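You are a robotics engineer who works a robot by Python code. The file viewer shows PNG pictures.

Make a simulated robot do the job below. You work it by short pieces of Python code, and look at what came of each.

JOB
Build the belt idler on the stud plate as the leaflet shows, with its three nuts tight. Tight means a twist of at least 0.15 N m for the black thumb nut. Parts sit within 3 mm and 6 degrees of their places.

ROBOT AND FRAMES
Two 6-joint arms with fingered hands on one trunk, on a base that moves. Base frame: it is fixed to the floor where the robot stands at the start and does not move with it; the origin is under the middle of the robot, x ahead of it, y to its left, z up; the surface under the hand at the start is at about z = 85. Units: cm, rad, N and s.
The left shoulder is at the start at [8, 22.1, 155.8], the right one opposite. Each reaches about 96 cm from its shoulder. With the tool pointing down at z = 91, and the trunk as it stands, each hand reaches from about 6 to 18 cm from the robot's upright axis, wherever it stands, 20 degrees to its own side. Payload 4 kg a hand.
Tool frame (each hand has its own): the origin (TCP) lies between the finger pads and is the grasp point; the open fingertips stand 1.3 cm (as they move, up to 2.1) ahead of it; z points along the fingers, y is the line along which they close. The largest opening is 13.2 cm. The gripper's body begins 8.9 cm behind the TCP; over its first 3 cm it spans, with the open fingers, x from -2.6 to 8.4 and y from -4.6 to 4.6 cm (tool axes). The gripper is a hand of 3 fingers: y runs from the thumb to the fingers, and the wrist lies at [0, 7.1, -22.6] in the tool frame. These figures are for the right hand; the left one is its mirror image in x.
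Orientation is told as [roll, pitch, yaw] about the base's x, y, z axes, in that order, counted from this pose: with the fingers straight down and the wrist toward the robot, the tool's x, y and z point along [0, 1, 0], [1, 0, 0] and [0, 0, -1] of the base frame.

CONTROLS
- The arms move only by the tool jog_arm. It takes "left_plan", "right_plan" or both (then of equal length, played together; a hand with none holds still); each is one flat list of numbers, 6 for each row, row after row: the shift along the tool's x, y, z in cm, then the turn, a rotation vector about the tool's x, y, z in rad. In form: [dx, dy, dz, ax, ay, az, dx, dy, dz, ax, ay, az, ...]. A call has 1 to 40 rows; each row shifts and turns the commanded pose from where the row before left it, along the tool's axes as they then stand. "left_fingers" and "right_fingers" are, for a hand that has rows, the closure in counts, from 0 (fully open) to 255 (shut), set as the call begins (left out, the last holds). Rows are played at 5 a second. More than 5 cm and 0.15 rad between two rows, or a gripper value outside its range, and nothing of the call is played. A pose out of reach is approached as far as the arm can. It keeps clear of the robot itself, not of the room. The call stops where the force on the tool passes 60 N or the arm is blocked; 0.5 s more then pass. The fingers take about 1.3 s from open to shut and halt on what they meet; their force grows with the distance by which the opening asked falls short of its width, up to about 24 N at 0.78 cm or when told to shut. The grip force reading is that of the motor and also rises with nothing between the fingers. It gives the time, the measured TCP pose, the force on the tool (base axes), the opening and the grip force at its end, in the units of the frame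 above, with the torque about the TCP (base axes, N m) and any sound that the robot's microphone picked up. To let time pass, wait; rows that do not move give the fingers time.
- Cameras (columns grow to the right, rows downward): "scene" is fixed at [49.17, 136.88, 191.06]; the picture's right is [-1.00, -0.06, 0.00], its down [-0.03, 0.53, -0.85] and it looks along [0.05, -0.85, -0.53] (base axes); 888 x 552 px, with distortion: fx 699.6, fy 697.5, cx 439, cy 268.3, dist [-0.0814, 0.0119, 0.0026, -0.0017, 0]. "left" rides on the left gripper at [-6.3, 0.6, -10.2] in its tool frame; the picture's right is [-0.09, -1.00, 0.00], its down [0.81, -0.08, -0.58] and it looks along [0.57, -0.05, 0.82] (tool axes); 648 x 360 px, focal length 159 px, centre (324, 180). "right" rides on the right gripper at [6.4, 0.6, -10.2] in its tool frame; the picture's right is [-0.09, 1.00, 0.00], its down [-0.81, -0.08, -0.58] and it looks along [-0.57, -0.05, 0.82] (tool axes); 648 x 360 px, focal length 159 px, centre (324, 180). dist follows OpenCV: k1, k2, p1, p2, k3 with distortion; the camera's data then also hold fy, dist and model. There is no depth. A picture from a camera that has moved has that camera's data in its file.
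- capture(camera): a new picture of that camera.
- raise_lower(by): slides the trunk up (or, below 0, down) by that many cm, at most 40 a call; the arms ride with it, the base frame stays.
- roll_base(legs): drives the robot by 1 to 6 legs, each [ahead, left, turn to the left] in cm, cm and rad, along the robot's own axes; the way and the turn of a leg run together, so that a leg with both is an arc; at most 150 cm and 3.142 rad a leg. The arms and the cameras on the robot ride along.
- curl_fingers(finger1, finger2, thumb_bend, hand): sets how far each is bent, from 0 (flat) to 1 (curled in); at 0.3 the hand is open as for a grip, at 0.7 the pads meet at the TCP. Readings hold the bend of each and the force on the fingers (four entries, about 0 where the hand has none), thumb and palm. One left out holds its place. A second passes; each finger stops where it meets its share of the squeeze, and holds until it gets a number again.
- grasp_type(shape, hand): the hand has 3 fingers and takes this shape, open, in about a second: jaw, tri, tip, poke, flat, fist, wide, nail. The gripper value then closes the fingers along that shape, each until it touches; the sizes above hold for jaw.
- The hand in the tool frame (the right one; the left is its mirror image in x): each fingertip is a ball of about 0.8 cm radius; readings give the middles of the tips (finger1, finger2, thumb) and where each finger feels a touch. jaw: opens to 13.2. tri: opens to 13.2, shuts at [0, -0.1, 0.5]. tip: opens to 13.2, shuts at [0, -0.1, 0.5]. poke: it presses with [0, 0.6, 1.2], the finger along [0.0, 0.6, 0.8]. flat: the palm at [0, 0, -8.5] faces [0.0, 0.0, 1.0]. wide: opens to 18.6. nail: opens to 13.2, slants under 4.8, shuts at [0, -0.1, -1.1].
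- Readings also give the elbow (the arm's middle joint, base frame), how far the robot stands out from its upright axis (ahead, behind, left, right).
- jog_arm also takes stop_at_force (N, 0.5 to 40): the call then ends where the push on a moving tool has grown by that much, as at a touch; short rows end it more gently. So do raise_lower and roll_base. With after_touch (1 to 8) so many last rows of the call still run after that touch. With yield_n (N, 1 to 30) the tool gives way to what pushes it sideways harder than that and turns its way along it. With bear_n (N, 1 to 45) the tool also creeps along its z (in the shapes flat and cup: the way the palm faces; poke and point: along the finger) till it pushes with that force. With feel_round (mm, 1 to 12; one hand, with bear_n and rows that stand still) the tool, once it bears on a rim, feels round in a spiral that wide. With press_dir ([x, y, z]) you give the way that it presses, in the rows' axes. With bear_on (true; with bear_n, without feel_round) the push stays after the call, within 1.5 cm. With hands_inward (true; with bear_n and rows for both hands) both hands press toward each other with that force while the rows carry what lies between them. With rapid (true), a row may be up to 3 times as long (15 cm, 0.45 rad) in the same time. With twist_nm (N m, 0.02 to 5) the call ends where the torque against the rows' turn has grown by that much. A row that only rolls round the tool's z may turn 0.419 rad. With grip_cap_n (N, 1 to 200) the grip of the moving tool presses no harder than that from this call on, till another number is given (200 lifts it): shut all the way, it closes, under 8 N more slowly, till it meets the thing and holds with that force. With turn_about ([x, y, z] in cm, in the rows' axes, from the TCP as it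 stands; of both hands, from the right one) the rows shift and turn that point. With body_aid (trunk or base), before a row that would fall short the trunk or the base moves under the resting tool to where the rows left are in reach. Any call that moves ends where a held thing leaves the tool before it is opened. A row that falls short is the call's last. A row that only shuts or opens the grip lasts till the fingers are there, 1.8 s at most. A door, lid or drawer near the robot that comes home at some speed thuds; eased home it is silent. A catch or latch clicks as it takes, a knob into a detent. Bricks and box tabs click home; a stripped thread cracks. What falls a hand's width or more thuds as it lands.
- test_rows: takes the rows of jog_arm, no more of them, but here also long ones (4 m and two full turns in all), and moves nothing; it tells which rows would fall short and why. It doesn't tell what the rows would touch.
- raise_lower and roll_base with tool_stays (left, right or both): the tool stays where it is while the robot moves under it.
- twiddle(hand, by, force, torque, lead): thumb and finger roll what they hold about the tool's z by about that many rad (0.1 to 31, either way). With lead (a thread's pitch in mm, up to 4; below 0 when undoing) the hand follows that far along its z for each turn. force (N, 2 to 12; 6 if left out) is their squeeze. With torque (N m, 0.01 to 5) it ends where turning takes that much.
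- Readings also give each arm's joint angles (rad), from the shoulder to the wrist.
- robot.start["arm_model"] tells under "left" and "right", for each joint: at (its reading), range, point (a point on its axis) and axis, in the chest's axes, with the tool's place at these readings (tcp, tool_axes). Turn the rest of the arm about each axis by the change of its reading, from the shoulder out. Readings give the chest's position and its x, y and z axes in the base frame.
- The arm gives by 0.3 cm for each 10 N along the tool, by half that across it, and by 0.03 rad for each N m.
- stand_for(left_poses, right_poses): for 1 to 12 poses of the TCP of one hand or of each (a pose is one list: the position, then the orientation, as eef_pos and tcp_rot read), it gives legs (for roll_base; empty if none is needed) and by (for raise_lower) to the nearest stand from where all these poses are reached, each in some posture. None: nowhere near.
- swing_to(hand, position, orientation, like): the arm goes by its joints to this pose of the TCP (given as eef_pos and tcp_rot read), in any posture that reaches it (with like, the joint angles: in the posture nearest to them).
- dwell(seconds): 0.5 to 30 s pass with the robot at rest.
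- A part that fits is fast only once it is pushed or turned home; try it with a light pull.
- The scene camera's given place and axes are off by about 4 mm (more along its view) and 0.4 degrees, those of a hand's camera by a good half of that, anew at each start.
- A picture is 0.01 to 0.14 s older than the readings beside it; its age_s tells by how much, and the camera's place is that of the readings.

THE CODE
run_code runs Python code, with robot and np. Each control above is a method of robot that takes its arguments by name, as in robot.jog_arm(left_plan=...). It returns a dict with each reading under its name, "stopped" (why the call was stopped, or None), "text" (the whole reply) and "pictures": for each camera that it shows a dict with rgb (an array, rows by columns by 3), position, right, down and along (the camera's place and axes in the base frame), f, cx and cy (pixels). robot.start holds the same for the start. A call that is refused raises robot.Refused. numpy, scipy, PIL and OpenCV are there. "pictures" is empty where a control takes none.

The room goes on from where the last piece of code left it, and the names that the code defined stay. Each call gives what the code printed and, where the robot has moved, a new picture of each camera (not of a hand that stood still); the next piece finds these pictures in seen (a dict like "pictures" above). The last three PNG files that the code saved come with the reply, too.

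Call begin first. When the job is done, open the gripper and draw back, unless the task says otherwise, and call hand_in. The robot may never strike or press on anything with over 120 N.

Request:
begin()

```text
The code runs in /workdir/runs/start0.
time: 0.0
left_eef_pos: [60.07, 22.05, 94.33]
left_tcp_rot: [-0.002, -0.002, -0.001]
left_wrist_force: [0.5, 0.0, -0.4]
left_moment: [-0.04, 0.0, -0.01]
left_gripper_width: 13.19
left_finger_force: 0.1
left_shape: jaw
left_bend: [0.3, 0.3, 0.3]
left_finger forces: [0.1, 0.1, 0.0, 0.1, 0.0, 0.0]
left_fingertips: [[-1.18, 7.46, 0.51], [1.21, 7.34, 0.5], [0.05, -7.58, 0.43]]
left_joint angles: [0.0, 0.674, 0.0, 0.656, 0.0, -2.023, 0.0]
left_elbow: [34.53, 22.09, 128.85]
right_eef_pos: [59.97, -22.15, 94.32]
right_tcp_rot: [-0.001, 0.002, 0.001]
right_wrist_force: [0.6, -0.3, -0.9]
right_moment: [-0.02, -0.01, 0.02]
right_gripper_width: 13.19
right_finger_force: 0.1
right_shape: jaw
right_bend: [0.3, 0.3, 0.3]
right_finger forces: [0.0, 0.0, 0.0, 0.0, 0.1, 0.0]
right_fingertips: [[1.25, 7.43, 0.42], [-1.26, 7.39, 0.46], [0.02, -7.54, 0.37]]
right_joint angles: [0.0, 0.677, 0.0, 0.651, 0.0, -2.023, 0.0]
right_elbow: [34.16, -22.58, 129.13]
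trunk travel left (down, up): [-81.1, 2.9]
robot x, y, heading: [-0.37, -0.08, 0.002]
stands out: [72.6, 29.0, 29.3, 29.3]
chest position: [0.5, -0.07, 155.93]
chest axes: [[1.0, 0.0, -0.0036], [0.0, 1.0, 0.0], [0.0036, 0.0, 1.0]]
at 0 s; pictures: scene, right, left
```

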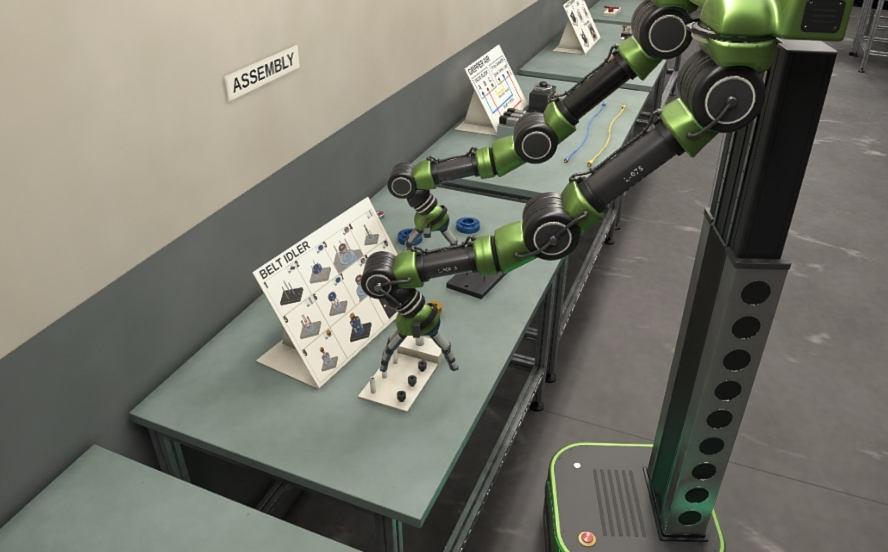

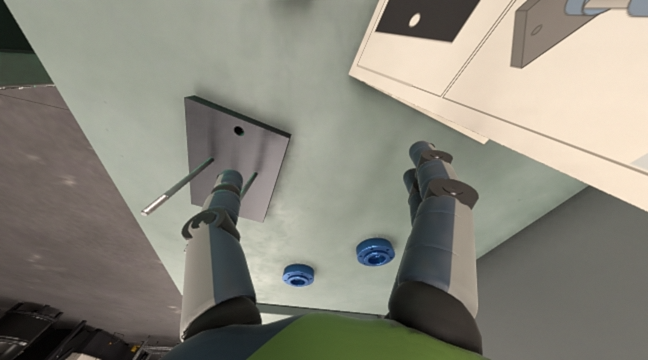

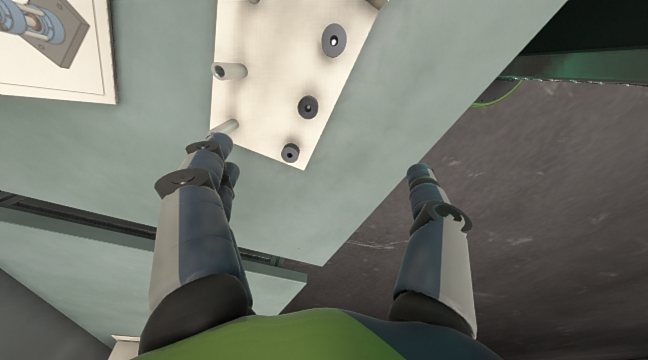

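```python
import pprint
from PIL import Image
s=robot.start
print(s.keys())
for k,v in s['pictures'].items():
    print(k,{a:(b if a!='rgb' else b.shape) for a,b in v.items()})
pprint.pprint(s['arm_model'])
im=Image.fromarray(s['pictures']['scene']['rgb'])
im.crop((230,170,530,430)).resize((1500,1300),Image.LANCZOS).save('a.png')
```

```text
dict_keys(['stopped', 'text', 'time', 'left_eef_pos', 'left_tcp_rot', 'left_wrist_force', 'left_moment', 'left_gripper_width', 'left_finger_force', 'left_shape', 'left_bend', 'left_finger forces', 'left_fingertips', 'left_joint angles', 'left_elbow', 'right_eef_pos', 'right_tcp_rot', 'right_wrist_force', 'right_moment', 'right_gripper_width', 'right_finger_force', 'right_shape', 'right_bend', 'right_finger forces', 'right_fingertips', 'right_joint angles', 'right_elbow', 'trunk travel left (down, up)', 'robot x, y, heading', 'stands out', 'chest position', 'chest axes', 'pictures', 'arm_model'])
scene {'position': array([ 49.17, 136.88, 191.06]), 'right': array([-0.9984, -0.0563,  0.    ]), 'down': array([-0.0298,  0.5286, -0.8484]), 'along': array([ 0.0478, -0.847 , -0.5294]), 'f': 699.6, 'cx': 439.0, 'cy': 268.3, 'fy': 697.5, 'dist': array([-0.0814,  0.0119,  0.0026, -0.0017,  0.    ]), 'model': 'radial', 'age_s': 0.092, 'rgb': (552, 888, 3)}
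right {'position': array([ 60.66, -15.75, 104.35]), 'right': array([ 0.9956, -0.0936,  0.    ]), 'down': array([-0.0766, -0.8149,  0.5746]), 'along': array([-0.0538, -0.572 , -0.8185]), 'f': 159.4, 'cx': 324.0, 'cy': 180.0, 'age_s': 0.032, 'rgb': (360, 648, 3)}
left {'position': array([ 60.68,  15.76, 104.51]), 'right': array([-9.956e-01, -9.400e-02, -9.000e-04]), 'down': array([-0.0775,  0.8148,  0.5745]), 'along': array([-0.0532,  0.5721, -0.8185]), 'f': 159.4, 'cx': 324.0, 'cy': 180.0, 'age_s': 0.051, 'rgb': (360, 648, 3)}
{'left': {'at': [0.00017, 0.6737, 0.0, 0.65624, 0.00017, -2.02353, 0.00017],
          'axis': [[-0.0036, 0.0, 1.0],
                   [0.0003, -1.0, 0.0],
                   [0.0, 0.0, 0.0],
                   [0.0003, -1.0, 0.0],
                   [-0.972, -0.0002, 0.2351],
                   [0.0003, -1.0, 0.0003],
                   [0.6365, 0.0004, 0.7712]],
          'point': [[7.4, 22.09, 10.4],
                    [7.44, 22.09, 0.04],
                    [14.49, 22.09, -8.73],
                    [33.9, 22.09, -26.8],
                    [43.64, 22.09, -33.06],
                    [66.25, 22.1, -38.53],
                    [61.79, 22.1, -43.93]],
          'range': [[-1.8675, 1.8675],
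                    [-1.15192, 2.16421],
                    [0.0, 0.0],
                    [0.03491, 2.56563],
                    [-2.86234, 2.86234],
                    [-2.00713, 2.00713],
                    [-3.00197, 3.00197]],
          'slides': [False, False, False, False, False, False, False],
          'tcp': [59.36, 22.09, -61.15],
          'tool_axes': [[-0.0004, 1.0, -0.0002],
                        [1.0, 0.0004, 0.0081],
                        [0.0081, -0.0002, -1.0]]},
 'right': {'at': [0.0, 0.67632, 0.0, 0.65136, 0.0, -2.02353, 0.0],
           'axis': [[0.0036, 0.0, -1.0],
                    [0.0, -1.0, 0.0],
                    [0.0, 0.0, 0.0],
                    [0.0, -1.0, 0.0],
                    [0.9715, 0.0, -0.2371],
                    [0.0, -1.0, 0.0001],
                    [-0.6382, -0.0001, -0.7699]],
           'point': [[7.4, -22.08, 10.4],
                     [7.44, -22.08, 0.04],
                     [14.52, -22.08, -8.71],
                     [33.97, -22.08, -26.73],
                     [43.7, -22.08, -33.01],
                     [66.3, -22.08, -38.53],
                     [61.83, -22.08, -43.92]],
           'range': [[-1.8675, 1.8675],
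                     [-1.15192, 2.16421],
                     [0.0, 0.0],
                     [0.03491, 2.56563],
                     [-2.86234, 2.86234],
                     [-2.00713, 2.00713],
                     [-3.00197, 3.00197]],
           'slides': [False, False, False, False, False, False, False],
           'tcp': [59.36, -22.08, -61.13],
           'tool_axes': [[0.0, 1.0, -0.0001],
                         [1.0, 0.0, 0.006],
                         [0.006, -0.0001, -1.0]]}}
at 0 s; pictures: a.png
```

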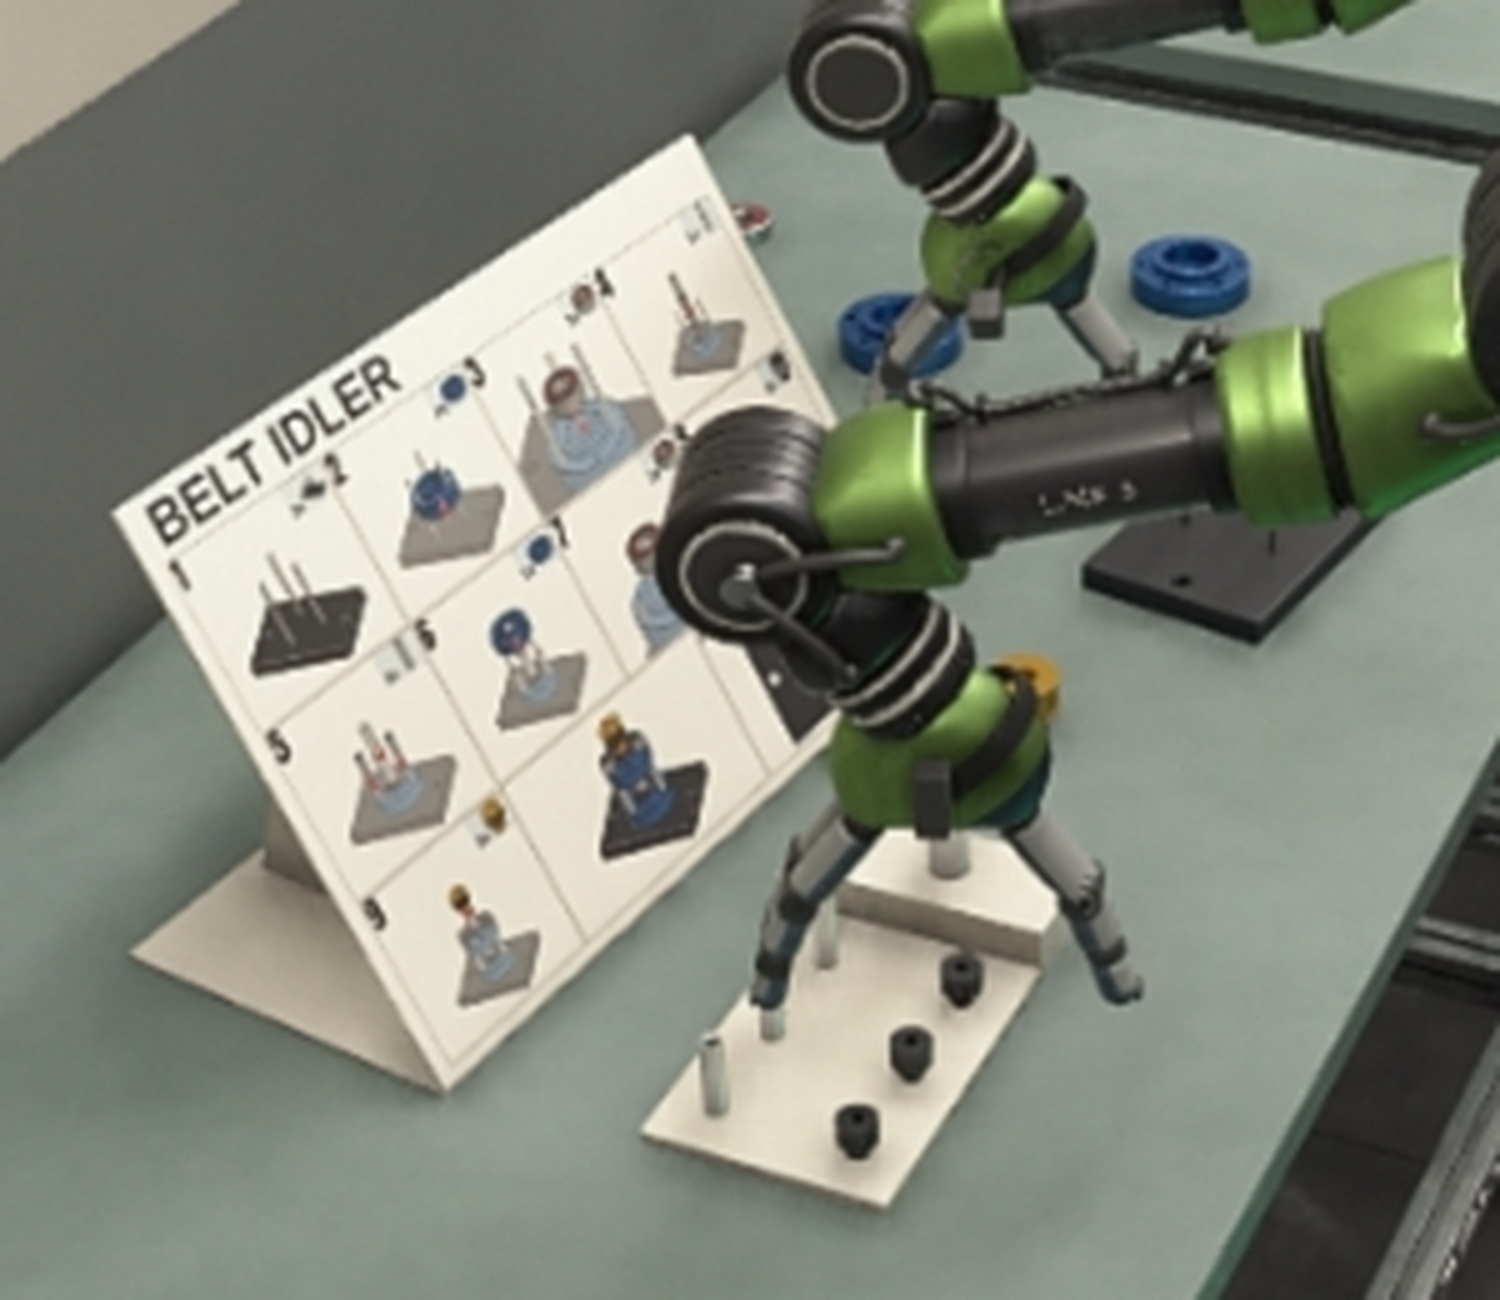

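```python
import cv2, time
from scipy.spatial.transform import Rotation as Rot
R0=np.array([[0,1,0],[1,0,0],[0,0,-1.]]).T
def rpy2R(r): return Rot.from_euler('xyz',r).as_matrix()@R0
def R2rpy(R): return Rot.from_matrix(R@R0.T).as_euler('xyz')
def ray(c,u,v):
    if 'dist' in c:
        K=np.array([[c['f'],0,c['cx']],[0,c['fy'],c['cy']],[0,0,1]])
        x,y=cv2.undistortPoints(np.array([[[u,v]]],float),K,np.array(c['dist']))[0,0]
    else:
        x,y=(u-c['cx'])/c['f'],(v-c['cy'])/c['f']
    d=x*np.array(c['right'])+y*np.array(c['down'])+np.array(c['along'])
    return np.array(c['position']),d/np.linalg.norm(d)
def bp(c,u,v,z):
    o,d=ray(c,u,v); return o+d*(z-o[2])/d[2]
def proj(c,P):
    P=np.atleast_2d(np.array(P,float))-np.array(c['position'])
    q=np.stack([P@c['right'],P@c['down'],P@c['along']],1)
    if 'dist' in c:
        K=np.array([[c['f'],0,c['cx']],[0,c['fy'],c['cy']],[0,0,1]])
        return cv2.projectPoints(q,np.zeros(3),np.zeros(3),K,np.array(c['dist']))[0][:,0].squeeze()
    return np.stack([c['cx']+c['f']*q[:,0]/q[:,2],c['cy']+c['f']*q[:,1]/q[:,2]],1).squeeze()
def tri(obs):
    A=np.zeros((3,3));b=np.zeros(3)
    rs=[ray(*o) for o in obs]
    for o,d in rs:
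        M=np.eye(3)-np.outer(d,d);A+=M;b+=M@o
    p=np.linalg.solve(A,b)
    return p,[float(np.linalg.norm(np.cross(p-o,d))) for o,d in rs]
np.set_printoptions(precision=2,suppress=True,linewidth=160)
P0=s['pictures']
sc=P0['scene']
for n,(u,v) in dict(tabFL=(420,521),tabBL=(130,412),tabFR=(565,232),leafBL=(319,388),leafback=(257,361),tray1=(358,396),tray2=(407,411),tray3=(439,363),pl1=(447,287),pl2=(481,298),blue1=(468,227),blue2=(410,239),red=(380,214)).items():
    print(n,bp(sc,u,v,85))
for n,(u,v) in dict(pl1=(185,98),pl2=(291,135),pl3=(264,221),blue1=(298,275),blue2=(375,252),leafBR=(349,74)).items():
    print(n,bp(P0['right'],u,v,85))
for n,(u,v) in dict(tray=(304,169),n1=(290,153),n2=(308,107),n3=(333,41),leafBL=(117,104)).items():
    print(n,bp(P0['left'],u,v,85))
```

```text
tabFL [57.26 54.42 85.  ]
tabBL [122.66  30.11  85.  ]
tabFR [ 20.48 -56.62  85.  ]
leafBL [82.84 19.66 85.  ]
leafback [99.48 11.14 85.  ]
tray1 [73.65 21.76 85.  ]
tray2 [62.35 25.87 85.  ]
tray3 [56.36  9.34 85.  ]
pl1 [ 56.01 -23.22  85.  ]
pl2 [ 46.65 -18.38  85.  ]
blue1 [ 50.97 -58.07  85.  ]
blue2 [ 68.6  -49.33  85.  ]
red [ 79.94 -65.39  85.  ]
pl1 [ 45.33 -16.99  85.  ]
pl2 [ 55.96 -22.11  85.  ]
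pl3 [ 47.73 -37.28  85.  ]
blue1 [ 50.02 -58.12  85.  ]
blue2 [ 68.63 -49.33  85.  ]
leafBR [ 63.13 -16.47  85.  ]
tray [62.43 27.76 85.  ]
n1 [64.35 25.44 85.  ]
n2 [62.16 19.52 85.  ]
n3 [60.06 13.63 85.  ]
leafBL [83.5  21.23 85.  ]
at 0 s; pictures: none, as the robot has not moved
```

```python
from scipy.optimize import least_squares
AM=s['arm_model']
def fk_chest(h,q,pts=False):
    m=AM[h]; R=np.eye(3); t=np.zeros(3); P=[]
    for i in range(7):
        a=np.array(m['axis'][i]); p=np.array(m['point'][i])
        P.append(R@p+t)
        if np.linalg.norm(a)<.5: continue
        a=a/np.linalg.norm(a)
        th=q[i]-m['at'][i]
        Kx=np.array([[0,-a[2],a[1]],[a[2],0,-a[0]],[-a[1],a[0],0]])
        Ri=np.eye(3)+np.sin(th)*Kx+(1-np.cos(th))*Kx@Kx
        t=R@(p-Ri@p)+t; R=R@Ri
    pos=R@np.array(m['tcp'])+t; Rt=R@np.array(m['tool_axes']).T
    return (pos,Rt,P) if pts else (pos,Rt)
S=dict(s)
def chest(st=None):
    st=st or S
    return np.array(st['chest position']),np.array(st['chest axes']).T
def fk(h,q,ch=None):
    c,A=ch or chest(); p,R=fk_chest(h,q); return c+A@p,A@R
IDX=[0,1,3,4,5,6]
def ik(h,p,R,q0=None,ch=None):
    q0=np.array(S[h+'_joint angles'] if q0 is None else q0,float)
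    rg=np.array(AM[h]['range'])[IDX]; lo=rg[:,0]-.02; hi=rg[:,1]+.02
    def f(x):
        q=np.zeros(7);q[IDX]=x
        pp,RR=fk(h,q,ch)
        return np.r_[pp-p,20*Rot.from_matrix(RR@R.T).as_rotvec()]
    r=least_squares(f,np.clip(q0[IDX],lo+1e-4,hi-1e-4),bounds=(lo,hi))
    q=np.zeros(7);q[IDX]=r.x
    return q,np.linalg.norm(r.fun),min((r.x-rg[:,0]).min(),(rg[:,1]-r.x).min())
for h in ('left','right'):
    print(fk(h,S[h+'_joint angles']))
    for yaw in np.arange(-180,181,30):
        out=[]
        for z in (88,98,110):
            best=None
            for q0 in ([0,.6,0,.7,0,-1.5,0],[0,.6,0,.7,1,-1.5,2],[0,.6,0,.7,-1,-1.5,-2],[0,.6,0,.7,1,-1.5,-2],[0,.6,0,.7,-1,-1.5,2]):
                q,e,m=ik(h,np.array([52,-22 if h=='right' else 22,z]),rpy2R([0,0,np.radians(yaw)]),q0)
                if best is None or (e<.1 and (best[1]>.1 or m>best[2])) or (best[1]>.1 and e<best[1]): best=(q,e,m)
            out.append('%s e%.1f m%.2f'%best)
        print(h,yaw,*out,sep=' | ')
```

```text
(array([59.66, 22.01, 94.57]), array([[-0.  ,  1.  ,  0.01],
       [ 1.  ,  0.  , -0.  ],
       [-0.  ,  0.01, -1.  ]]))
left | -180 | [-0.04 -0.01  0.    1.46 -0.1  -0.75 -3.02] e1.1 m-0.02 | [-0.04 -0.03  0.    1.78 -0.1  -1.04 -3.02] e1.5 m-0.02 | [-0.04  0.04  0.    2.05 -0.09 -1.39 -3.02] e2.1 m-0.02
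left | -150 | [-0.09  0.02  0.    1.43 -0.49 -0.91 -2.33] e0.0 m0.68 | [-0.09 -0.    0.    1.74 -0.41 -1.18 -2.48] e0.0 m0.53 | [-0.09  0.07  0.    2.02 -0.38 -1.5  -2.61] e0.0 m0.39
left | -120 | [-0.15  0.1   0.    1.33 -0.69 -1.23 -1.77] e0.0 m0.78 | [-0.15  0.08  0.    1.66 -0.65 -1.46 -1.96] e0.0 m0.55 | [-0.15  0.15  0.    1.93 -0.65 -1.74 -2.17] e0.0 m0.27
left | -90 | [-0.16  0.21  0.    1.19 -0.69 -1.54 -1.34] e0.0 m0.46 | [-0.16  0.17  0.    1.53  2.44  1.78  1.6 ] e0.0 m0.23 | [-0.16  0.24  0.    1.81 -0.78 -2.03 -1.78] e0.0 m-0.02
left | -60 | [-0.13  0.32  0.    1.04 -0.55 -1.79 -0.92] e0.0 m0.22 | [-0.12  0.26  0.    1.42 -0.61 -2.03 -1.11] e0.7 m-0.02 | [-0.11  0.18  0.    1.81 -0.71 -2.03 -1.36] e6.2 m-0.02
left | -30 | [-0.07  0.4   0.    0.91 -0.31 -1.94 -0.47] e0.0 m0.06 | [-0.05  0.24  0.    1.38 -0.36 -2.03 -0.62] e5.2 m-0.02 | [-0.04  0.08  0.    1.86 -0.44 -2.03 -0.78] e11.3 m-0.02
left | 0 | [-0.    0.44  0.    0.86  0.   -1.99  0.  ] e0.0 m0.01 | [-0.    0.97  0.    0.01  0.   -1.92  0.  ] e6.2 m-0.02 | [-0.    1.1   0.    0.01  0.   -2.03  0.  ] e11.6 m-0.02
left | 30 | [ 0.07  0.4   0.    0.91  0.31 -1.94  0.47] e0.0 m0.06 | [ 0.05  0.24  0.    1.38  0.36 -2.03  0.63] e5.2 m-0.02 | [ 0.04  0.08  0.    1.86  0.44 -2.03  0.78] e11.3 m-0.02
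left | 60 | [ 0.13  0.32  0.    1.04  0.55 -1.79  0.92] e0.0 m0.22 | [ 0.12  0.26  0.    1.42  0.61 -2.03  1.11] e0.7 m-0.02 | [ 0.11  0.18  0.    1.81  0.71 -2.03  1.36] e6.2 m-0.02
left | 90 | [ 0.16  0.21  0.    1.19  0.69 -1.54  1.34] e0.0 m0.46 | [ 0.16  0.17  0.    1.53 -2.44  1.78 -1.6 ] e0.0 m0.23 | [ 0.16  0.24  0.    1.81  0.78 -2.03  1.78] e0.0 m-0.02
left | 120 | [ 0.15  0.1   0.    1.33  0.69 -1.23  1.77] e0.0 m0.78 | [ 0.15  0.08  0.    1.66  0.65 -1.46  1.96] e0.0 m0.55 | [ 0.15  0.15  0.    1.93  0.65 -1.74  2.17] e0.0 m0.27
left | 150 | [ 0.09  0.02  0.    1.43  0.49 -0.91  2.33] e0.0 m0.67 | [ 0.09 -0.    0.    1.74  0.41 -1.18  2.48] e0.0 m0.53 | [ 0.09  0.07  0.    2.02  0.38 -1.5   2.62] e0.0 m0.39
left | 180 | [-0.04 -0.01  0.    1.46 -0.1  -0.75 -3.02] e1.1 m-0.02 | [-0.04 -0.03  0.    1.78 -0.1  -1.04 -3.02] e1.5 m-0.02 | [-0.04  0.04  0.    2.05 -0.09 -1.39 -3.02] e2.1 m-0.02
(array([ 59.68, -22.15,  94.61]), array([[-0.,  1.,  0.],
       [ 1.,  0., -0.],
       [-0.,  0., -1.]]))
right | -180 | [-0.04 -0.01  0.    1.46 -0.1  -0.75 -3.02] e1.0 m-0.02 | [-0.05 -0.03  0.    1.78 -0.1  -1.04 -3.02] e1.5 m-0.02 | [-0.05  0.04  0.    2.05 -0.09 -1.39 -3.02] e2.0 m-0.02
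right | -150 | [ 0.09  0.02  0.    1.43  0.49 -0.91  2.33] e0.0 m0.67 | [ 0.09 -0.    0.    1.74  0.41 -1.17  2.48] e0.0 m0.52 | [ 0.09  0.07  0.    2.02  0.38 -1.5   2.62] e0.0 m0.38
right | -120 | [ 0.15  0.1   0.    1.33  0.69 -1.22  1.78] e0.0 m0.78 | [ 0.15  0.07  0.    1.66  0.65 -1.46  1.96] e0.0 m0.55 | [ 0.15  0.14  0.    1.93  0.65 -1.73  2.17] e0.0 m0.27
right | -90 | [ 0.16  0.21  0.    1.19  0.69 -1.54  1.34] e0.0 m0.47 | [ 0.16  0.17  0.    1.53 -2.44  1.78 -1.6 ] e0.0 m0.23 | [ 0.16  0.23  0.    1.81  0.78 -2.02  1.78] e0.0 m-0.02
right | -60 | [ 0.12  0.32  0.    1.04  0.55 -1.79  0.92] e0.0 m0.22 | [ 0.12  0.26  0.    1.42  0.61 -2.03  1.11] e0.6 m-0.02 | [ 0.11  0.18  0.    1.81  0.71 -2.03  1.36] e6.2 m-0.02
right | -30 | [ 0.07  0.4   0.    0.91  0.31 -1.94  0.47] e0.0 m0.06 | [ 0.05  0.24  0.    1.38  0.36 -2.03  0.63] e5.2 m-0.02 | [ 0.04  0.08  0.    1.86  0.44 -2.03  0.79] e11.2 m-0.02
right | 0 | [-0.    0.44  0.    0.86  0.   -1.99  0.  ] e0.0 m0.01 | [-0.    0.97  0.    0.01  0.   -1.92  0.  ] e6.2 m-0.02 | [-0.    1.1   0.    0.01  0.   -2.03  0.  ] e11.6 m-0.02
right | 30 | [-0.07  0.4   0.    0.91 -0.31 -1.94 -0.47] e0.0 m0.06 | [-0.05  0.24  0.    1.38 -0.36 -2.03 -0.62] e5.2 m-0.02 | [-0.04  0.08  0.    1.86 -0.44 -2.03 -0.78] e11.3 m-0.02
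right | 60 | [-0.13  0.32  0.    1.04 -0.55 -1.79 -0.92] e0.0 m0.21 | [-0.13  0.26  0.    1.42 -0.61 -2.03 -1.11] e0.7 m-0.02 | [-0.11  0.18  0.    1.81 -0.71 -2.03 -1.35] e6.3 m-0.02
right | 90 | [-0.16  0.21  0.    1.19 -0.69 -1.54 -1.34] e0.0 m0.46 | [-0.16  0.17  0.    1.53  2.44  1.78  1.61] e0.0 m0.23 | [-0.16  0.24  0.    1.81 -0.78 -2.03 -1.78] e0.0 m-0.02
right | 120 | [-0.15  0.1   0.    1.33 -0.69 -1.23 -1.77] e0.0 m0.78 | [-0.15  0.08  0.    1.66 -0.65 -1.46 -1.96] e0.0 m0.54 | [-0.15  0.15  0.    1.93 -0.65 -1.74 -2.17] e0.0 m0.27
right | 150 | [-0.1   0.02  0.    1.42 -0.49 -0.91 -2.32] e0.0 m0.68 | [-0.1  -0.    0.    1.74 -0.42 -1.18 -2.47] e0.0 m0.53 | [-0.1   0.07  0.    2.02 -0.38 -1.5  -2.61] e0.0 m0.39
right | 180 | [-0.04 -0.01  0.    1.46 -0.1  -0.75 -3.02] e1.0 m-0.02 | [-0.05 -0.03  0.    1.78 -0.1  -1.04 -3.02] e1.5 m-0.02 | [-0.05  0.04  0.    2.05 -0.09 -1.39 -3.02] e2.0 m-0.02
at 0 s; pictures: none, as the robot has not moved
```

```python
def crop(c,box,k=4,name=None,grid=True,marks=None):
    from PIL import ImageDraw
    x0,y0,x1,y1=[int(round(b)) for b in box]
    im=Image.fromarray(c['rgb']).crop((x0,y0,x1,y1)).resize(((x1-x0)*k,(y1-y0)*k),Image.BICUBIC)
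    d=ImageDraw.Draw(im)
    if grid:
        st=10 if k>=5 else 20
        for u in range((x0//st+1)*st,x1,st):
            X=(u-x0+.5)*k; d.line([X,0,X,8],fill=(255,0,0)); d.text((X+2,8),str(u),fill=(255,0,0))
        for v in range((y0//st+1)*st,y1,st):
            Y=(v-y0+.5)*k; d.line([0,Y,8,Y],fill=(255,0,0)); d.text((10,Y-5),str(v),fill=(255,0,0))
    if marks is not None:
        for u,v in np.atleast_2d(marks):
            X=(u-x0+.5)*k;Y=(v-y0+.5)*k; d.ellipse([X-2,Y-2,X+2,Y+2],outline=(0,255,0))
    if name: im.save(name)
    return im
crop(P0['right'],(120,60,440,310),4,'a.png')
c=P0['right']
b=bp(c,213,160,86);print('stud1 base',b, [ (z,bp(c,143,212,z)) for z in (93,94,95,96,97,98)])
print(bp(c,256,174,86))
print(bp(sc,467,275,86),bp(sc,484.4,280,86))
for z in (105,108,111,114): print(z,bp(sc,368,197,z),bp(sc,252.5,272,z))
```

```text
stud1 base [ 45.46 -24.09  86.  ] [(93, array([ 41.29, -25.91,  93.  ])), (94, array([ 43.  , -25.01,  94.  ])), (95, array([ 44.71, -24.12,  95.  ])), (96, array([ 46.41, -23.22,  96.  ])), (97, array([ 48.12, -22.33,  97.  ])), (98, array([ 49.83, -21.43,  98.  ]))]
[ 50.27 -26.7   86.  ]
[ 50.64 -28.11  86.  ] [ 45.78 -25.8   86.  ]
105 [ 78.8  -37.28 105.  ] [ 99.95   3.18 105.  ]
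108 [ 77.77 -31.21 108.  ] [ 98.18   7.85 108.  ]
111 [ 76.73 -25.14 111.  ] [ 96.41  12.51 111.  ]
114 [ 75.7  -19.07 114.  ] [ 94.64  17.17 114.  ]
at 0 s; pictures: a.png
```

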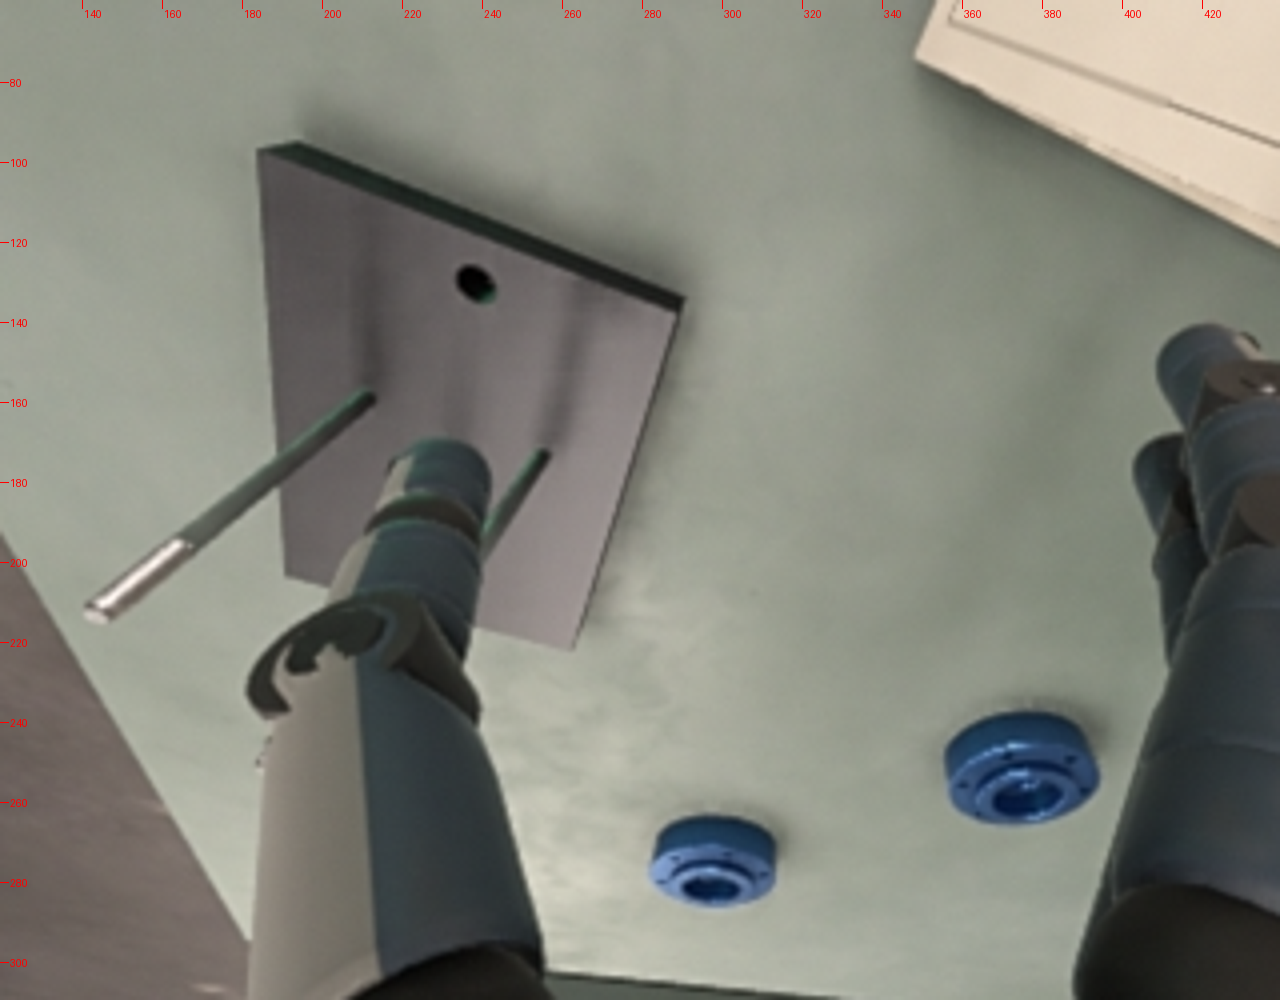

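```python
LOG=[]
def upd(r):
    for k,v in r.items():
        if k!='pictures': S[k]=v
    return r
def pose(h): return np.array(S[h+'_eef_pos'],float),rpy2R(S[h+'_tcp_rot'])
def rows_for(p0,Ra,p1,Rb,step=4.,astep=.13,n=None):
    rv=Rot.from_matrix(Ra.T@Rb).as_rotvec()
    n=n or max(1,int(np.ceil(max(np.linalg.norm(p1-p0)/step,np.linalg.norm(rv)/astep))))
    rows=[];Rc=Ra.copy()
    for i in range(n):
        rows.append(np.r_[Rc.T@(p1-p0)/n,rv/n]); Rc=Rc@Rot.from_rotvec(rv/n).as_matrix()
    return rows
def flat(rows): return [float(x) for r in rows for x in r]
def brief(h,r=None):
    r=r or S
    print(h,'t',r['time'],'pos',np.array(r[h+'_eef_pos']),'rot',r[h+'_tcp_rot'],'F',r[h+'_wrist_force'],'M',r[h+'_moment'],'w',r[h+'_gripper_width'],'gf',r[h+'_finger_force'],'stop',r.get('stopped'))
def checkpath(h,rows,verbose=False):
    p,R=pose(h); q=np.array(S[h+'_joint angles']); worst=0; mm=9
    for r in rows:
        p=p+R@r[:3]; R=R@Rot.from_rotvec(r[3:]).as_matrix()
        q,e,m=ik(h,p,R,q); worst=max(worst,e); mm=min(mm,m)
        if verbose: print(p,q,round(e,2),round(m,2))
    return round(worst,2),round(mm,2),q
def plan(h,wps,step=4.,astep=.13):
    p,R=pose(h); rows=[]
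    for w in wps:
        p1=p if w[0] is None else np.array(w[0],float)
        R1=R if w[1] is None else (rpy2R(w[1]) if np.ndim(w[1])==1 else w[1])
        rows+=rows_for(p,R,p1,R1,step,astep); p,R=p1,R1
    return rows
def jog(h,rows,fingers=None,quiet=False,**kw):
    a={h+'_plan':flat(rows)}
    if fingers is not None: a[h+'_fingers']=int(fingers)
    r=upd(robot.jog_arm(**a,**kw)); LOG.append(r['text'])
    if not quiet: brief(h,r)
    return r
def path(h,wps,step=4.,astep=.13,fingers=None,check=True,quiet=False,**kw):
    rows=plan(h,wps,step,astep)
    if check:
        e,m,q=checkpath(h,rows)
        if e>0.7: raise Exception('path out of reach e=%s m=%s q=%s'%(e,m,q))
    for i in range(0,len(rows),40):
        r=jog(h,rows[i:i+40],fingers,quiet,**kw)
        if r['stopped']: break
    return r
def move(h,p=None,R=None,**kw): return path(h,[(p,R)],**kw)
Z6=np.zeros(6)
r=jog('right',[Z6]*2,fingers=200)
print(r['text'])
for h,sg in (('right',-1),('left',1)):
    rows=plan(h,[([58,sg*22,104],[0,-.4,0])])
    print(checkpath(h,rows,True))
```

```text
right t 2.6 pos [ 59.96 -22.16  94.29] rot [-0.001, 0.002, 0.001] F [0.6, 0.5, 0.4] M [0.01, 0.0, 0.01] w 2.84 gf 0.1 stop None
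time: 2.6
left_eef_pos: [60.06, 22.04, 94.29]
left_tcp_rot: [-0.002, 0.0, -0.001]
left_wrist_force: [0.0, -1.3, 0.7]
left_mean force: [-0.03, 0.0, -0.02]
left_moment: [0.01, 0.0, 0.01]
left_gripper_width: 13.19
left_finger_force: 0.0
left_shape: jaw
left_bend: [0.3, 0.3, 0.3]
left_finger forces: [0.0, 0.1, 0.1, 0.0, 0.0, 0.1]
left_fingertips: [[-1.18, 7.46, 0.51], [1.21, 7.34, 0.5], [0.05, -7.58, 0.43]]
left_joint angles: [0.0, 0.675, 0.0, 0.651, 0.0, -2.021, 0.0]
left_elbow: [34.8, 22.31, 128.7]
right_eef_pos: [59.96, -22.16, 94.29]
right_tcp_rot: [-0.001, 0.002, 0.001]
right_wrist_force: [0.6, 0.5, 0.4]
right_mean force: [0.03, -0.03, 0.01]
right_moment: [0.01, 0.0, 0.01]
right_gripper_width: 2.84
right_finger_force: 0.1
right_shape: jaw
right_bend: [0.61, 0.61, 0.62]
right_finger forces: [0.0, 0.0, 0.1, 0.0, 0.1, 0.0]
right_fingertips: [[1.21, 2.25, 0.49], [-1.23, 2.24, 0.45], [0.04, -2.34, 0.36]]
right_joint angles: [0.0, 0.679, 0.0, 0.646, 0.0, -2.021, 0.0]
right_elbow: [34.38, -21.72, 129.08]
right joints allow a turn about the tool's z of: [2.967, -2.967]
trunk travel left (down, up): [-81.1, 2.9]
robot x, y, heading: [-0.37, -0.08, 0.002]
stands out: [72.6, 29.0, 29.2, 29.3]
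chest position: [0.5, -0.07, 155.93]
chest axes: [[1.0, 0.0, -0.0036], [0.0, 1.0, 0.0], [0.0036, 0.0, 1.0]]
[ 59.47 -22.12  96.72] [-0.    0.58  0.    0.85 -0.   -2.03  0.  ] 1.85 -0.02
[ 58.98 -22.08  99.14] [-0.    0.39  0.    1.23  0.   -2.03  0.  ] 2.94 -0.02
[ 58.49 -22.04 101.57] [-0.    0.28  0.    1.47  0.   -2.03  0.  ] 3.04 -0.02
[ 58. -22. 104.] [-0.    0.21  0.    1.63  0.   -2.03  0.  ] 2.76 -0.02
(np.float64(3.04), np.float64(-0.02), array([-0.  ,  0.21,  0.  ,  1.63,  0.  , -2.03,  0.  ]))
[59.55 22.03 96.72] [ 0.    0.58  0.    0.86  0.   -2.03 -0.  ] 1.81 -0.02
[59.03 22.02 99.14] [ 0.    0.39  0.    1.23  0.   -2.03 -0.  ] 2.91 -0.02
[ 58.52  22.01 101.57] [ 0.    0.28  0.    1.47  0.   -2.03 -0.  ] 3.02 -0.02
[ 58.  22. 104.] [-0.    0.21  0.    1.64 -0.   -2.03  0.  ] 2.76 -0.02
(np.float64(3.02), np.float64(-0.02), array([-0.  ,  0.21,  0.  ,  1.64, -0.  , -2.03,  0.  ]))
at 3 s; pictures: scene, right
```

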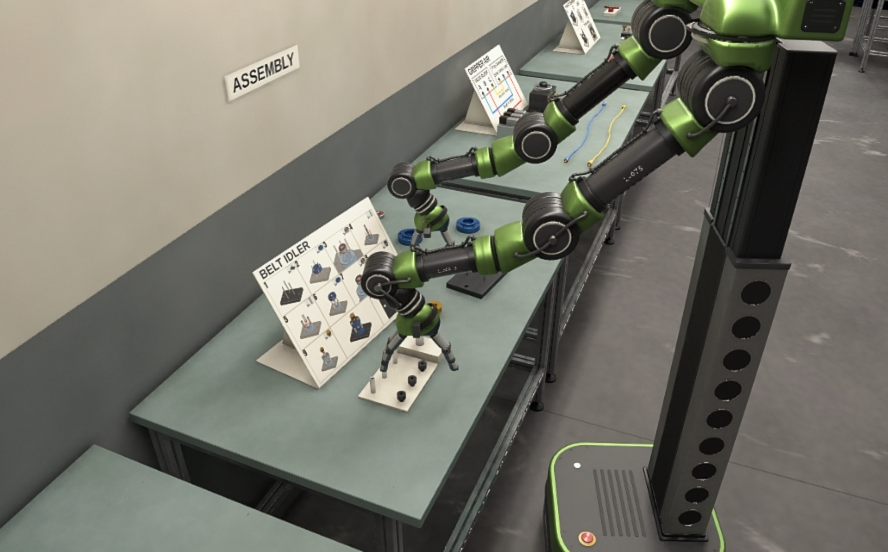

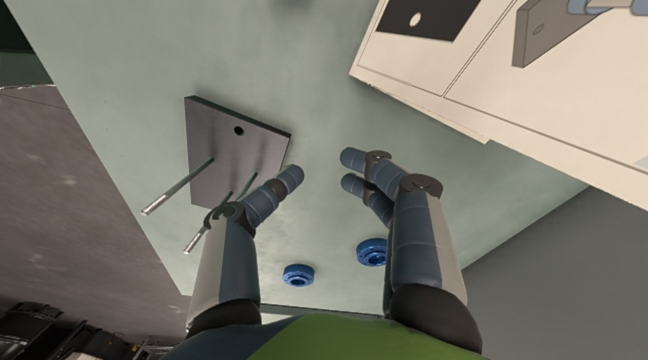

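```python
for h,sg in (('right',-1),('left',1)):
    rows=plan(h,[([60,sg*22,96],[0,-.25,0]),([60,sg*22,101],[0,-.5,0]),([57,sg*22,108],[0,-.8,0])])
    print(checkpath(h,rows,True))
    r=jog(h,rows)
```

```text
[ 59.98 -22.08  95.15] [-0.    0.55  0.    0.91  0.   -2.03  0.  ] 0.24 -0.02
[ 60. -22.  96.] [-0.    0.43  0.    1.14  0.   -2.02  0.  ] 0.0 -0.01
[ 60.  -22.   98.5] [-0.    0.34  0.    1.35  0.   -2.01  0.  ] 0.0 -0.01
[ 60. -22. 101.] [-0.    0.26  0.    1.53  0.   -1.98  0.  ] 0.0 0.02
[ 59.   -22.   103.33] [-0.    0.18  0.    1.69  0.   -1.96  0.  ] 0.0 0.04
[ 58.   -22.   105.67] [-0.    0.1   0.    1.83  0.   -1.93  0.  ] 0.0 0.08
[ 57. -22. 108.] [-0.    0.03  0.    1.95 -0.   -1.88  0.  ] 0.0 0.13
(np.float64(0.24), np.float64(-0.02), array([-0.  ,  0.03,  0.  ,  1.95, -0.  , -1.88,  0.  ]))
right t 3.3 pos [ 60.11 -22.11  94.15] rot [-0.001, -0.006, -0.002] F [0.4, -0.1, -0.5] M [-0.04, -0.01, 0.03] w 2.83 gf 0.0 stop None
[60.02 22.02 95.15] [ 0.    0.55  0.    0.91  0.   -2.03 -0.  ] 0.2 -0.02
[60. 22. 96.] [-0.    0.43  0.    1.14  0.   -2.02  0.  ] 0.0 -0.01
[60.  22.  98.5] [-0.    0.34  0.    1.35 -0.   -2.01  0.  ] 0.0 -0.01
[ 60.  22. 101.] [-0.    0.26  0.    1.53 -0.   -1.98  0.  ] 0.0 0.02
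[ 59.    22.   103.33] [-0.    0.18  0.    1.69 -0.   -1.96  0.  ] 0.0 0.04
[ 58.    22.   105.67] [-0.    0.1   0.    1.83 -0.   -1.93  0.  ] 0.0 0.08
[ 57.  22. 108.] [-0.    0.03  0.    1.95 -0.   -1.88  0.  ] 0.0 0.13
(np.float64(0.2), np.float64(-0.02), array([-0.  ,  0.03,  0.  ,  1.95, -0.  , -1.88,  0.  ]))
left t 4.0 pos [60.12 22.   94.21] rot [0.0, -0.008, 0.0] F [0.5, -0.6, -0.1] M [-0.02, 0.0, 0.01] w 13.19 gf 0.1 stop None
at 4 s; pictures: scene
```

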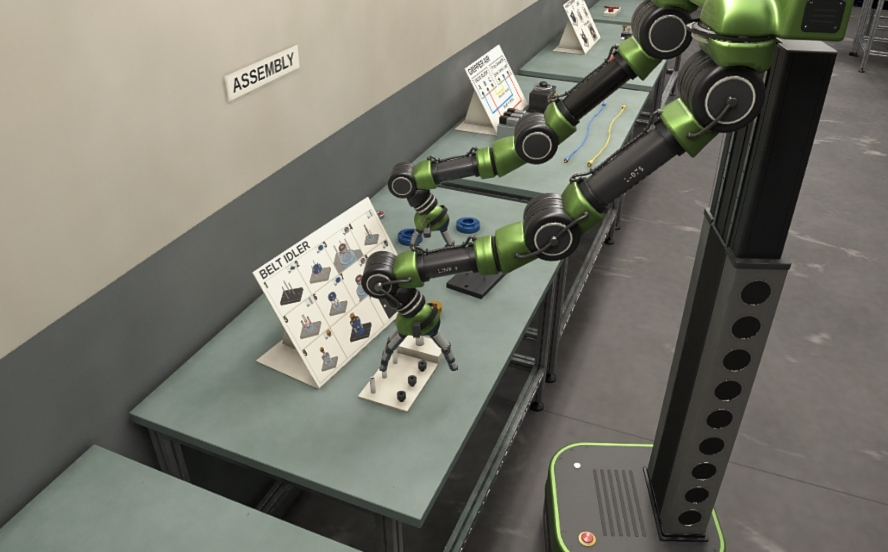

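```python
print(LOG[-1])
for h in ('right',):
    for wps in ([([60,-22,94.2],[0,-.5,0])],[([60,-22,93.5],[0,-.4,0]),([60,-22,100],[0,-.7,0])]):
        rows=plan(h,wps); print(checkpath(h,rows,True))
        print(robot.test_rows(right_plan=flat(rows))['text'])
```

```text
time: 4.0
left_eef_pos: [60.12, 22.0, 94.21]
left_tcp_rot: [0.0, -0.008, 0.0]
left_wrist_force: [0.5, -0.6, -0.1]
left_moment: [-0.02, 0.0, 0.01]
left_gripper_width: 13.19
left_finger_force: 0.1
left_shape: jaw
left_bend: [0.3, 0.3, 0.3]
left_finger forces: [0.0, 0.0, 0.0, 0.0, 0.0, 0.1]
left_fingertips: [[-1.18, 7.46, 0.51], [1.21, 7.34, 0.5], [0.05, -7.58, 0.43]]
left_joint angles: [0.0, 0.668, 0.0, 0.668, 0.0, -2.023, 0.002]
left_elbow: [34.13, 22.11, 128.74]
left hand out of reach, approached as far as the arm can: row 1 (row 1: joint 5 at its end (1 is at the shoulder); short by 0.8 cm and 0.122 rad)
right_eef_pos: [60.11, -22.11, 94.15]
right_tcp_rot: [-0.001, -0.006, -0.002]
right_wrist_force: [0.0, 0.2, -0.2]
right_moment: [-0.02, 0.0, 0.01]
right_gripper_width: 2.83
right_finger_force: 0.1
right_shape: jaw
right_bend: [0.61, 0.61, 0.62]
right_finger forces: [0.1, 0.0, 0.0, 0.0, 0.0, 0.0]
right_fingertips: [[1.21, 2.25, 0.49], [-1.23, 2.24, 0.45], [0.04, -2.34, 0.36]]
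right_joint angles: [0.0, 0.672, 0.0, 0.663, 0.0, -2.023, 0.0]
right_elbow: [34.28, -22.14, 128.57]
left joints allow a turn about the tool's z of: [2.967, -2.967]
trunk travel left (down, up): [-81.1, 2.9]
robot x, y, heading: [-0.37, -0.08, 0.002]
stands out: [72.5, 29.0, 29.3, 29.3]
chest position: [0.49, -0.07, 155.93]
chest axes: [[1.0, 0.0, -0.0035], [0.0, 1.0, 0.0], [0.0035, 0.0, 1.0]]
[ 60.08 -22.08  94.16] [-0.    0.55  0.    0.88  0.   -2.    0.  ] 0.0 0.01
[ 60.05 -22.05  94.18] [-0.    0.44  0.    1.07  0.   -1.96  0.  ] 0.0 0.05
[ 60.03 -22.03  94.19] [-0.    0.34  0.    1.22  0.   -1.88  0.  ] 0.0 0.13
[ 60.  -22.   94.2] [-0.    0.26  0.    1.33  0.   -1.78  0.  ] 0.0 0.22
(np.float64(0.0), np.float64(0.01), array([-0.  ,  0.26,  0.  ,  1.33,  0.  , -1.78,  0.  ]))
every row is in reach
right fingertips at the last pose, as now bent (base frame): [[62.1, -20.8, 95.0], [62.1, -23.2, 95.0], [58.1, -22.0, 93.0]]
[ 60.08 -22.08  93.99] [-0.    0.58  0.    0.82  0.   -1.99  0.  ] 0.0 0.01
[ 60.05 -22.05  93.82] [-0.    0.49  0.    0.99  0.   -1.97  0.  ] 0.0 0.04
[ 60.03 -22.03  93.66] [-0.    0.4   0.    1.11  0.   -1.91  0.  ] 0.0 0.09
[ 60.  -22.   93.5] [-0.    0.33  0.    1.22  0.   -1.84  0.  ] 0.0 0.16
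[ 60.   -22.    95.67] [-0.    0.25  0.    1.38  0.   -1.83  0.  ] 0.0 0.18
[ 60.   -22.    97.83] [-0.    0.19  0.    1.51  0.   -1.8   0.  ] 0.0 0.21
[ 60. -22. 100.] [-0.    0.13  0.    1.63  0.   -1.75  0.  ] 0.0 0.25
(np.float64(0.0), np.float64(0.01), array([-0.  ,  0.13,  0.  ,  1.63,  0.  , -1.75,  0.  ]))
every row is in reach
right fingertips at the last pose, as now bent (base frame): [[61.9, -20.8, 101.3], [61.9, -23.2, 101.3], [58.4, -22.0, 98.4]]
at 4 s; pictures: scene
```

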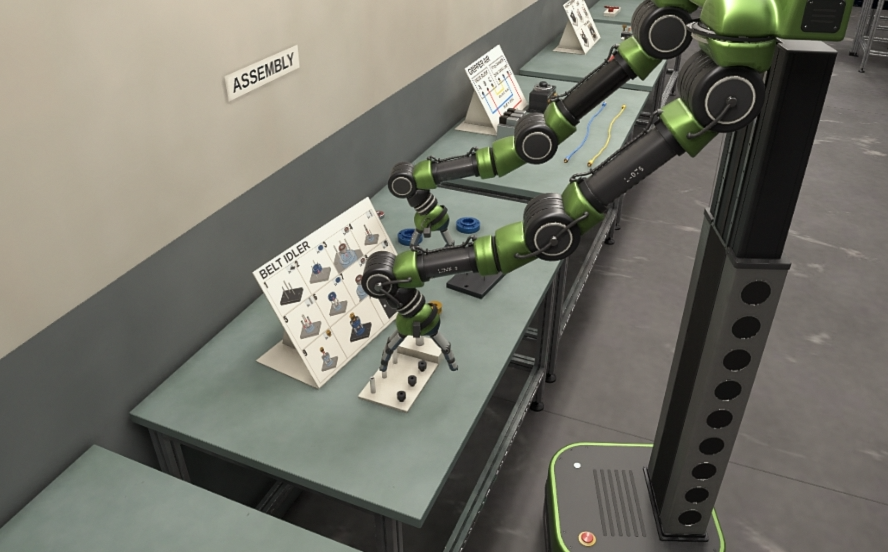

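```python
for h,sg in (('right',-1),('left',1)):
    rows=plan(h,[([60.1,sg*22,93.9],[0,-.3,0]),([60,sg*22,100],[0,-.65,0]),([57,sg*22,108],[0,-.9,0])])
    print(checkpath(h,rows))
    r=jog(h,rows,fingers=200 if h=='right' else 0)
```

```text
(np.float64(0.0), np.float64(0.01), array([-0.  , -0.03,  0.  ,  1.98, -0.  , -1.75,  0.  ]))
right t 6.9 pos [ 56.74 -21.92 108.13] rot [-0.001, -0.9, 0.002] F [-0.1, -0.6, 0.5] M [-0.01, 0.0, 0.0] w 2.83 gf 0.0 stop None
(np.float64(0.0), np.float64(0.0), array([-0.  , -0.03,  0.  ,  1.99, -0.  , -1.75,  0.  ]))
left t 9.9 pos [ 57.    21.84 107.95] rot [-0.003, -0.902, 0.004] F [-0.4, 1.1, -0.1] M [0.02, -0.02, 0.0] w 13.19 gf 0.1 stop None
at 10 s; pictures: scene, right, left
```

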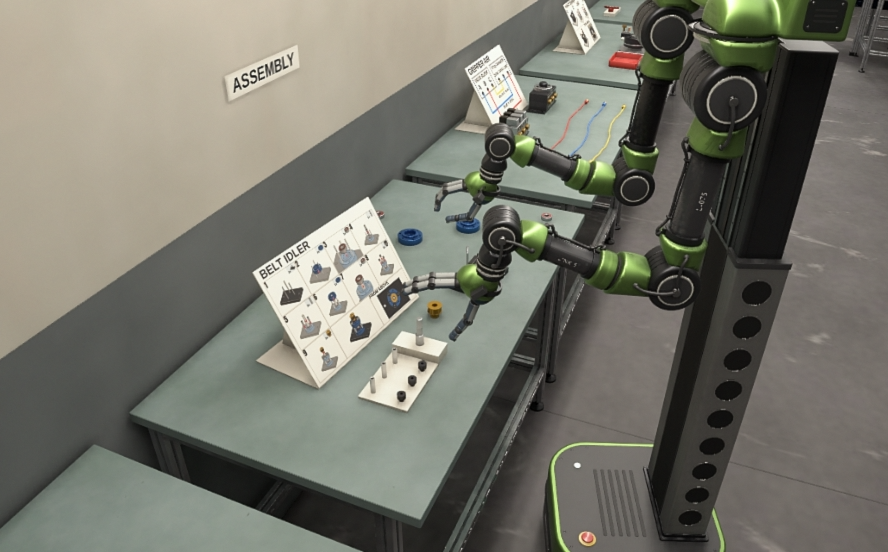

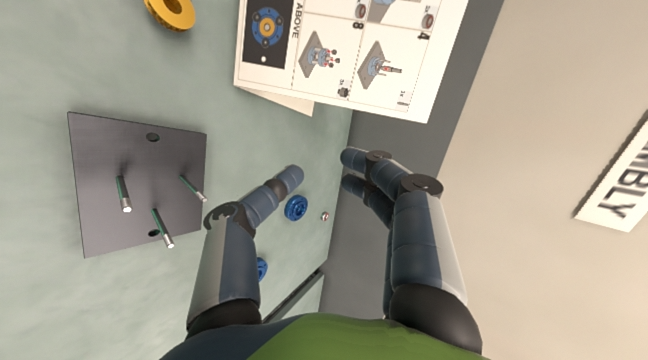

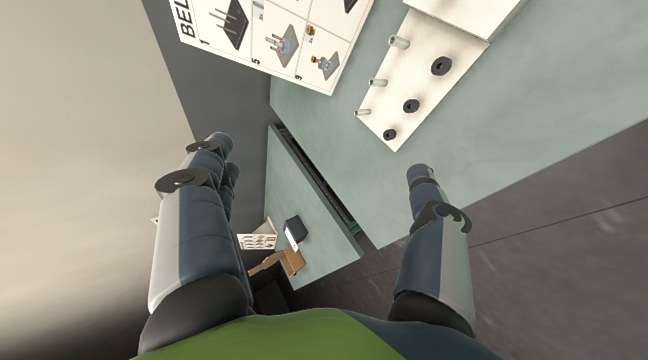

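```python
LBL=np.array([83.3,20.5,85]);LBR=np.array([63.1,-16.5,85]);LTL=np.array([96.4,12.6,111.3])
lr=(LBR-LBL)/np.linalg.norm(LBR-LBL); lu=LTL-LBL; lu-=lr*(lu@lr); print(np.linalg.norm(lu)); lu/=np.linalg.norm(lu); ln=np.cross(lr,lu); print(lr,lu,ln)
def Lpt(a,b,c=0): return LBL+a*lr+b*lu+c*ln
RL=np.stack([-lu,np.cross(-ln,-lu),-ln],1); print(RL,R2rpy(RL))
rows=plan('left',[(Lpt(21,14,13),RL)])
print(Lpt(21,14,13),checkpath('left',rows,True))
print(robot.test_rows(left_plan=flat(rows))['text'])
```

```text
30.418396464475904
[-0.48 -0.88  0.  ] [ 0.44 -0.24  0.86] [-0.76  0.41  0.5 ]
[[-0.44  0.48  0.76]
 [ 0.24  0.88 -0.41]
 [-0.86 -0.   -0.5 ]] [-1.04  0.    1.07]
[ 58.14  20.23 107.56] [-0.    0.01  0.    1.93  0.11 -1.75  0.09] 0.0 0.25
[ 59.28  18.61 107.17] [-0.    0.04  0.    1.88  0.21 -1.74  0.16] 0.0 0.27
[ 60.42  17.   106.77] [ 0.    0.07  0.    1.82  0.32 -1.72  0.24] 0.0 0.29
[ 61.56  15.38 106.38] [ 0.    0.1   0.    1.77  0.42 -1.68  0.3 ] 0.0 0.33
[ 62.7   13.77 105.99] [ 0.    0.13  0.    1.7   0.52 -1.63  0.36] 0.0 0.38
[ 63.84  12.15 105.6 ] [-0.    0.15  0.    1.64  0.62 -1.57  0.4 ] 0.0 0.43
[ 64.98  10.54 105.2 ] [-0.    0.18  0.    1.57  0.73 -1.51  0.44] 0.0 0.5
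[ 66.12   8.93 104.81] [-0.01  0.2   0.    1.49  0.83 -1.44  0.46] 0.0 0.57
[ 67.26   7.31 104.42] [-0.02  0.23  0.    1.41  0.94 -1.37  0.47] 0.0 0.64
[ 68.41   5.7  104.03] [-0.03  0.26  0.    1.32  1.05 -1.29  0.46] 0.0 0.71
[ 69.55   4.08 103.64] [-0.05  0.29  0.    1.22  1.17 -1.22  0.44] 0.0 0.78
[ 69.55   4.08 103.64] (np.float64(0.0), np.float64(0.25), array([-0.05,  0.29,  0.  ,  1.22,  1.17, -1.22,  0.44]))
every row is in reach
left fingertips at the last pose, as now bent (base frame): [[73.9, 10.2, 104.6], [72.8, 10.8, 102.5], [66.1, -2.5, 103.6]]
at 10 s; pictures: scene
```

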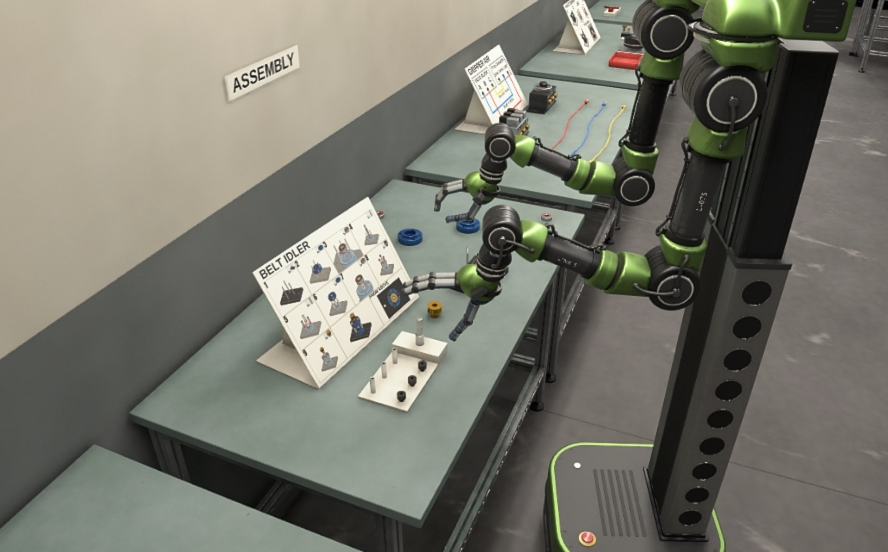

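```python
r=move('left',Lpt(21,16,11),RL)
upd(robot.grasp_type(shape='wide',hand='left'))
def cap(n):
    r=robot.capture(camera=n); return r['pictures'][n]
c=cap('left'); CL0=c
crop(c,(124,0,524,300),4,'a.png')
```

```text
left t 12.8 pos [ 71.81   2.74 104.34] rot [-1.039, -0.002, 1.067] F [0.5, 0.3, -0.8] M [0.01, -0.01, 0.05] w 13.19 gf 0.0 stop None
at 14 s; pictures: scene, left, a.png
```

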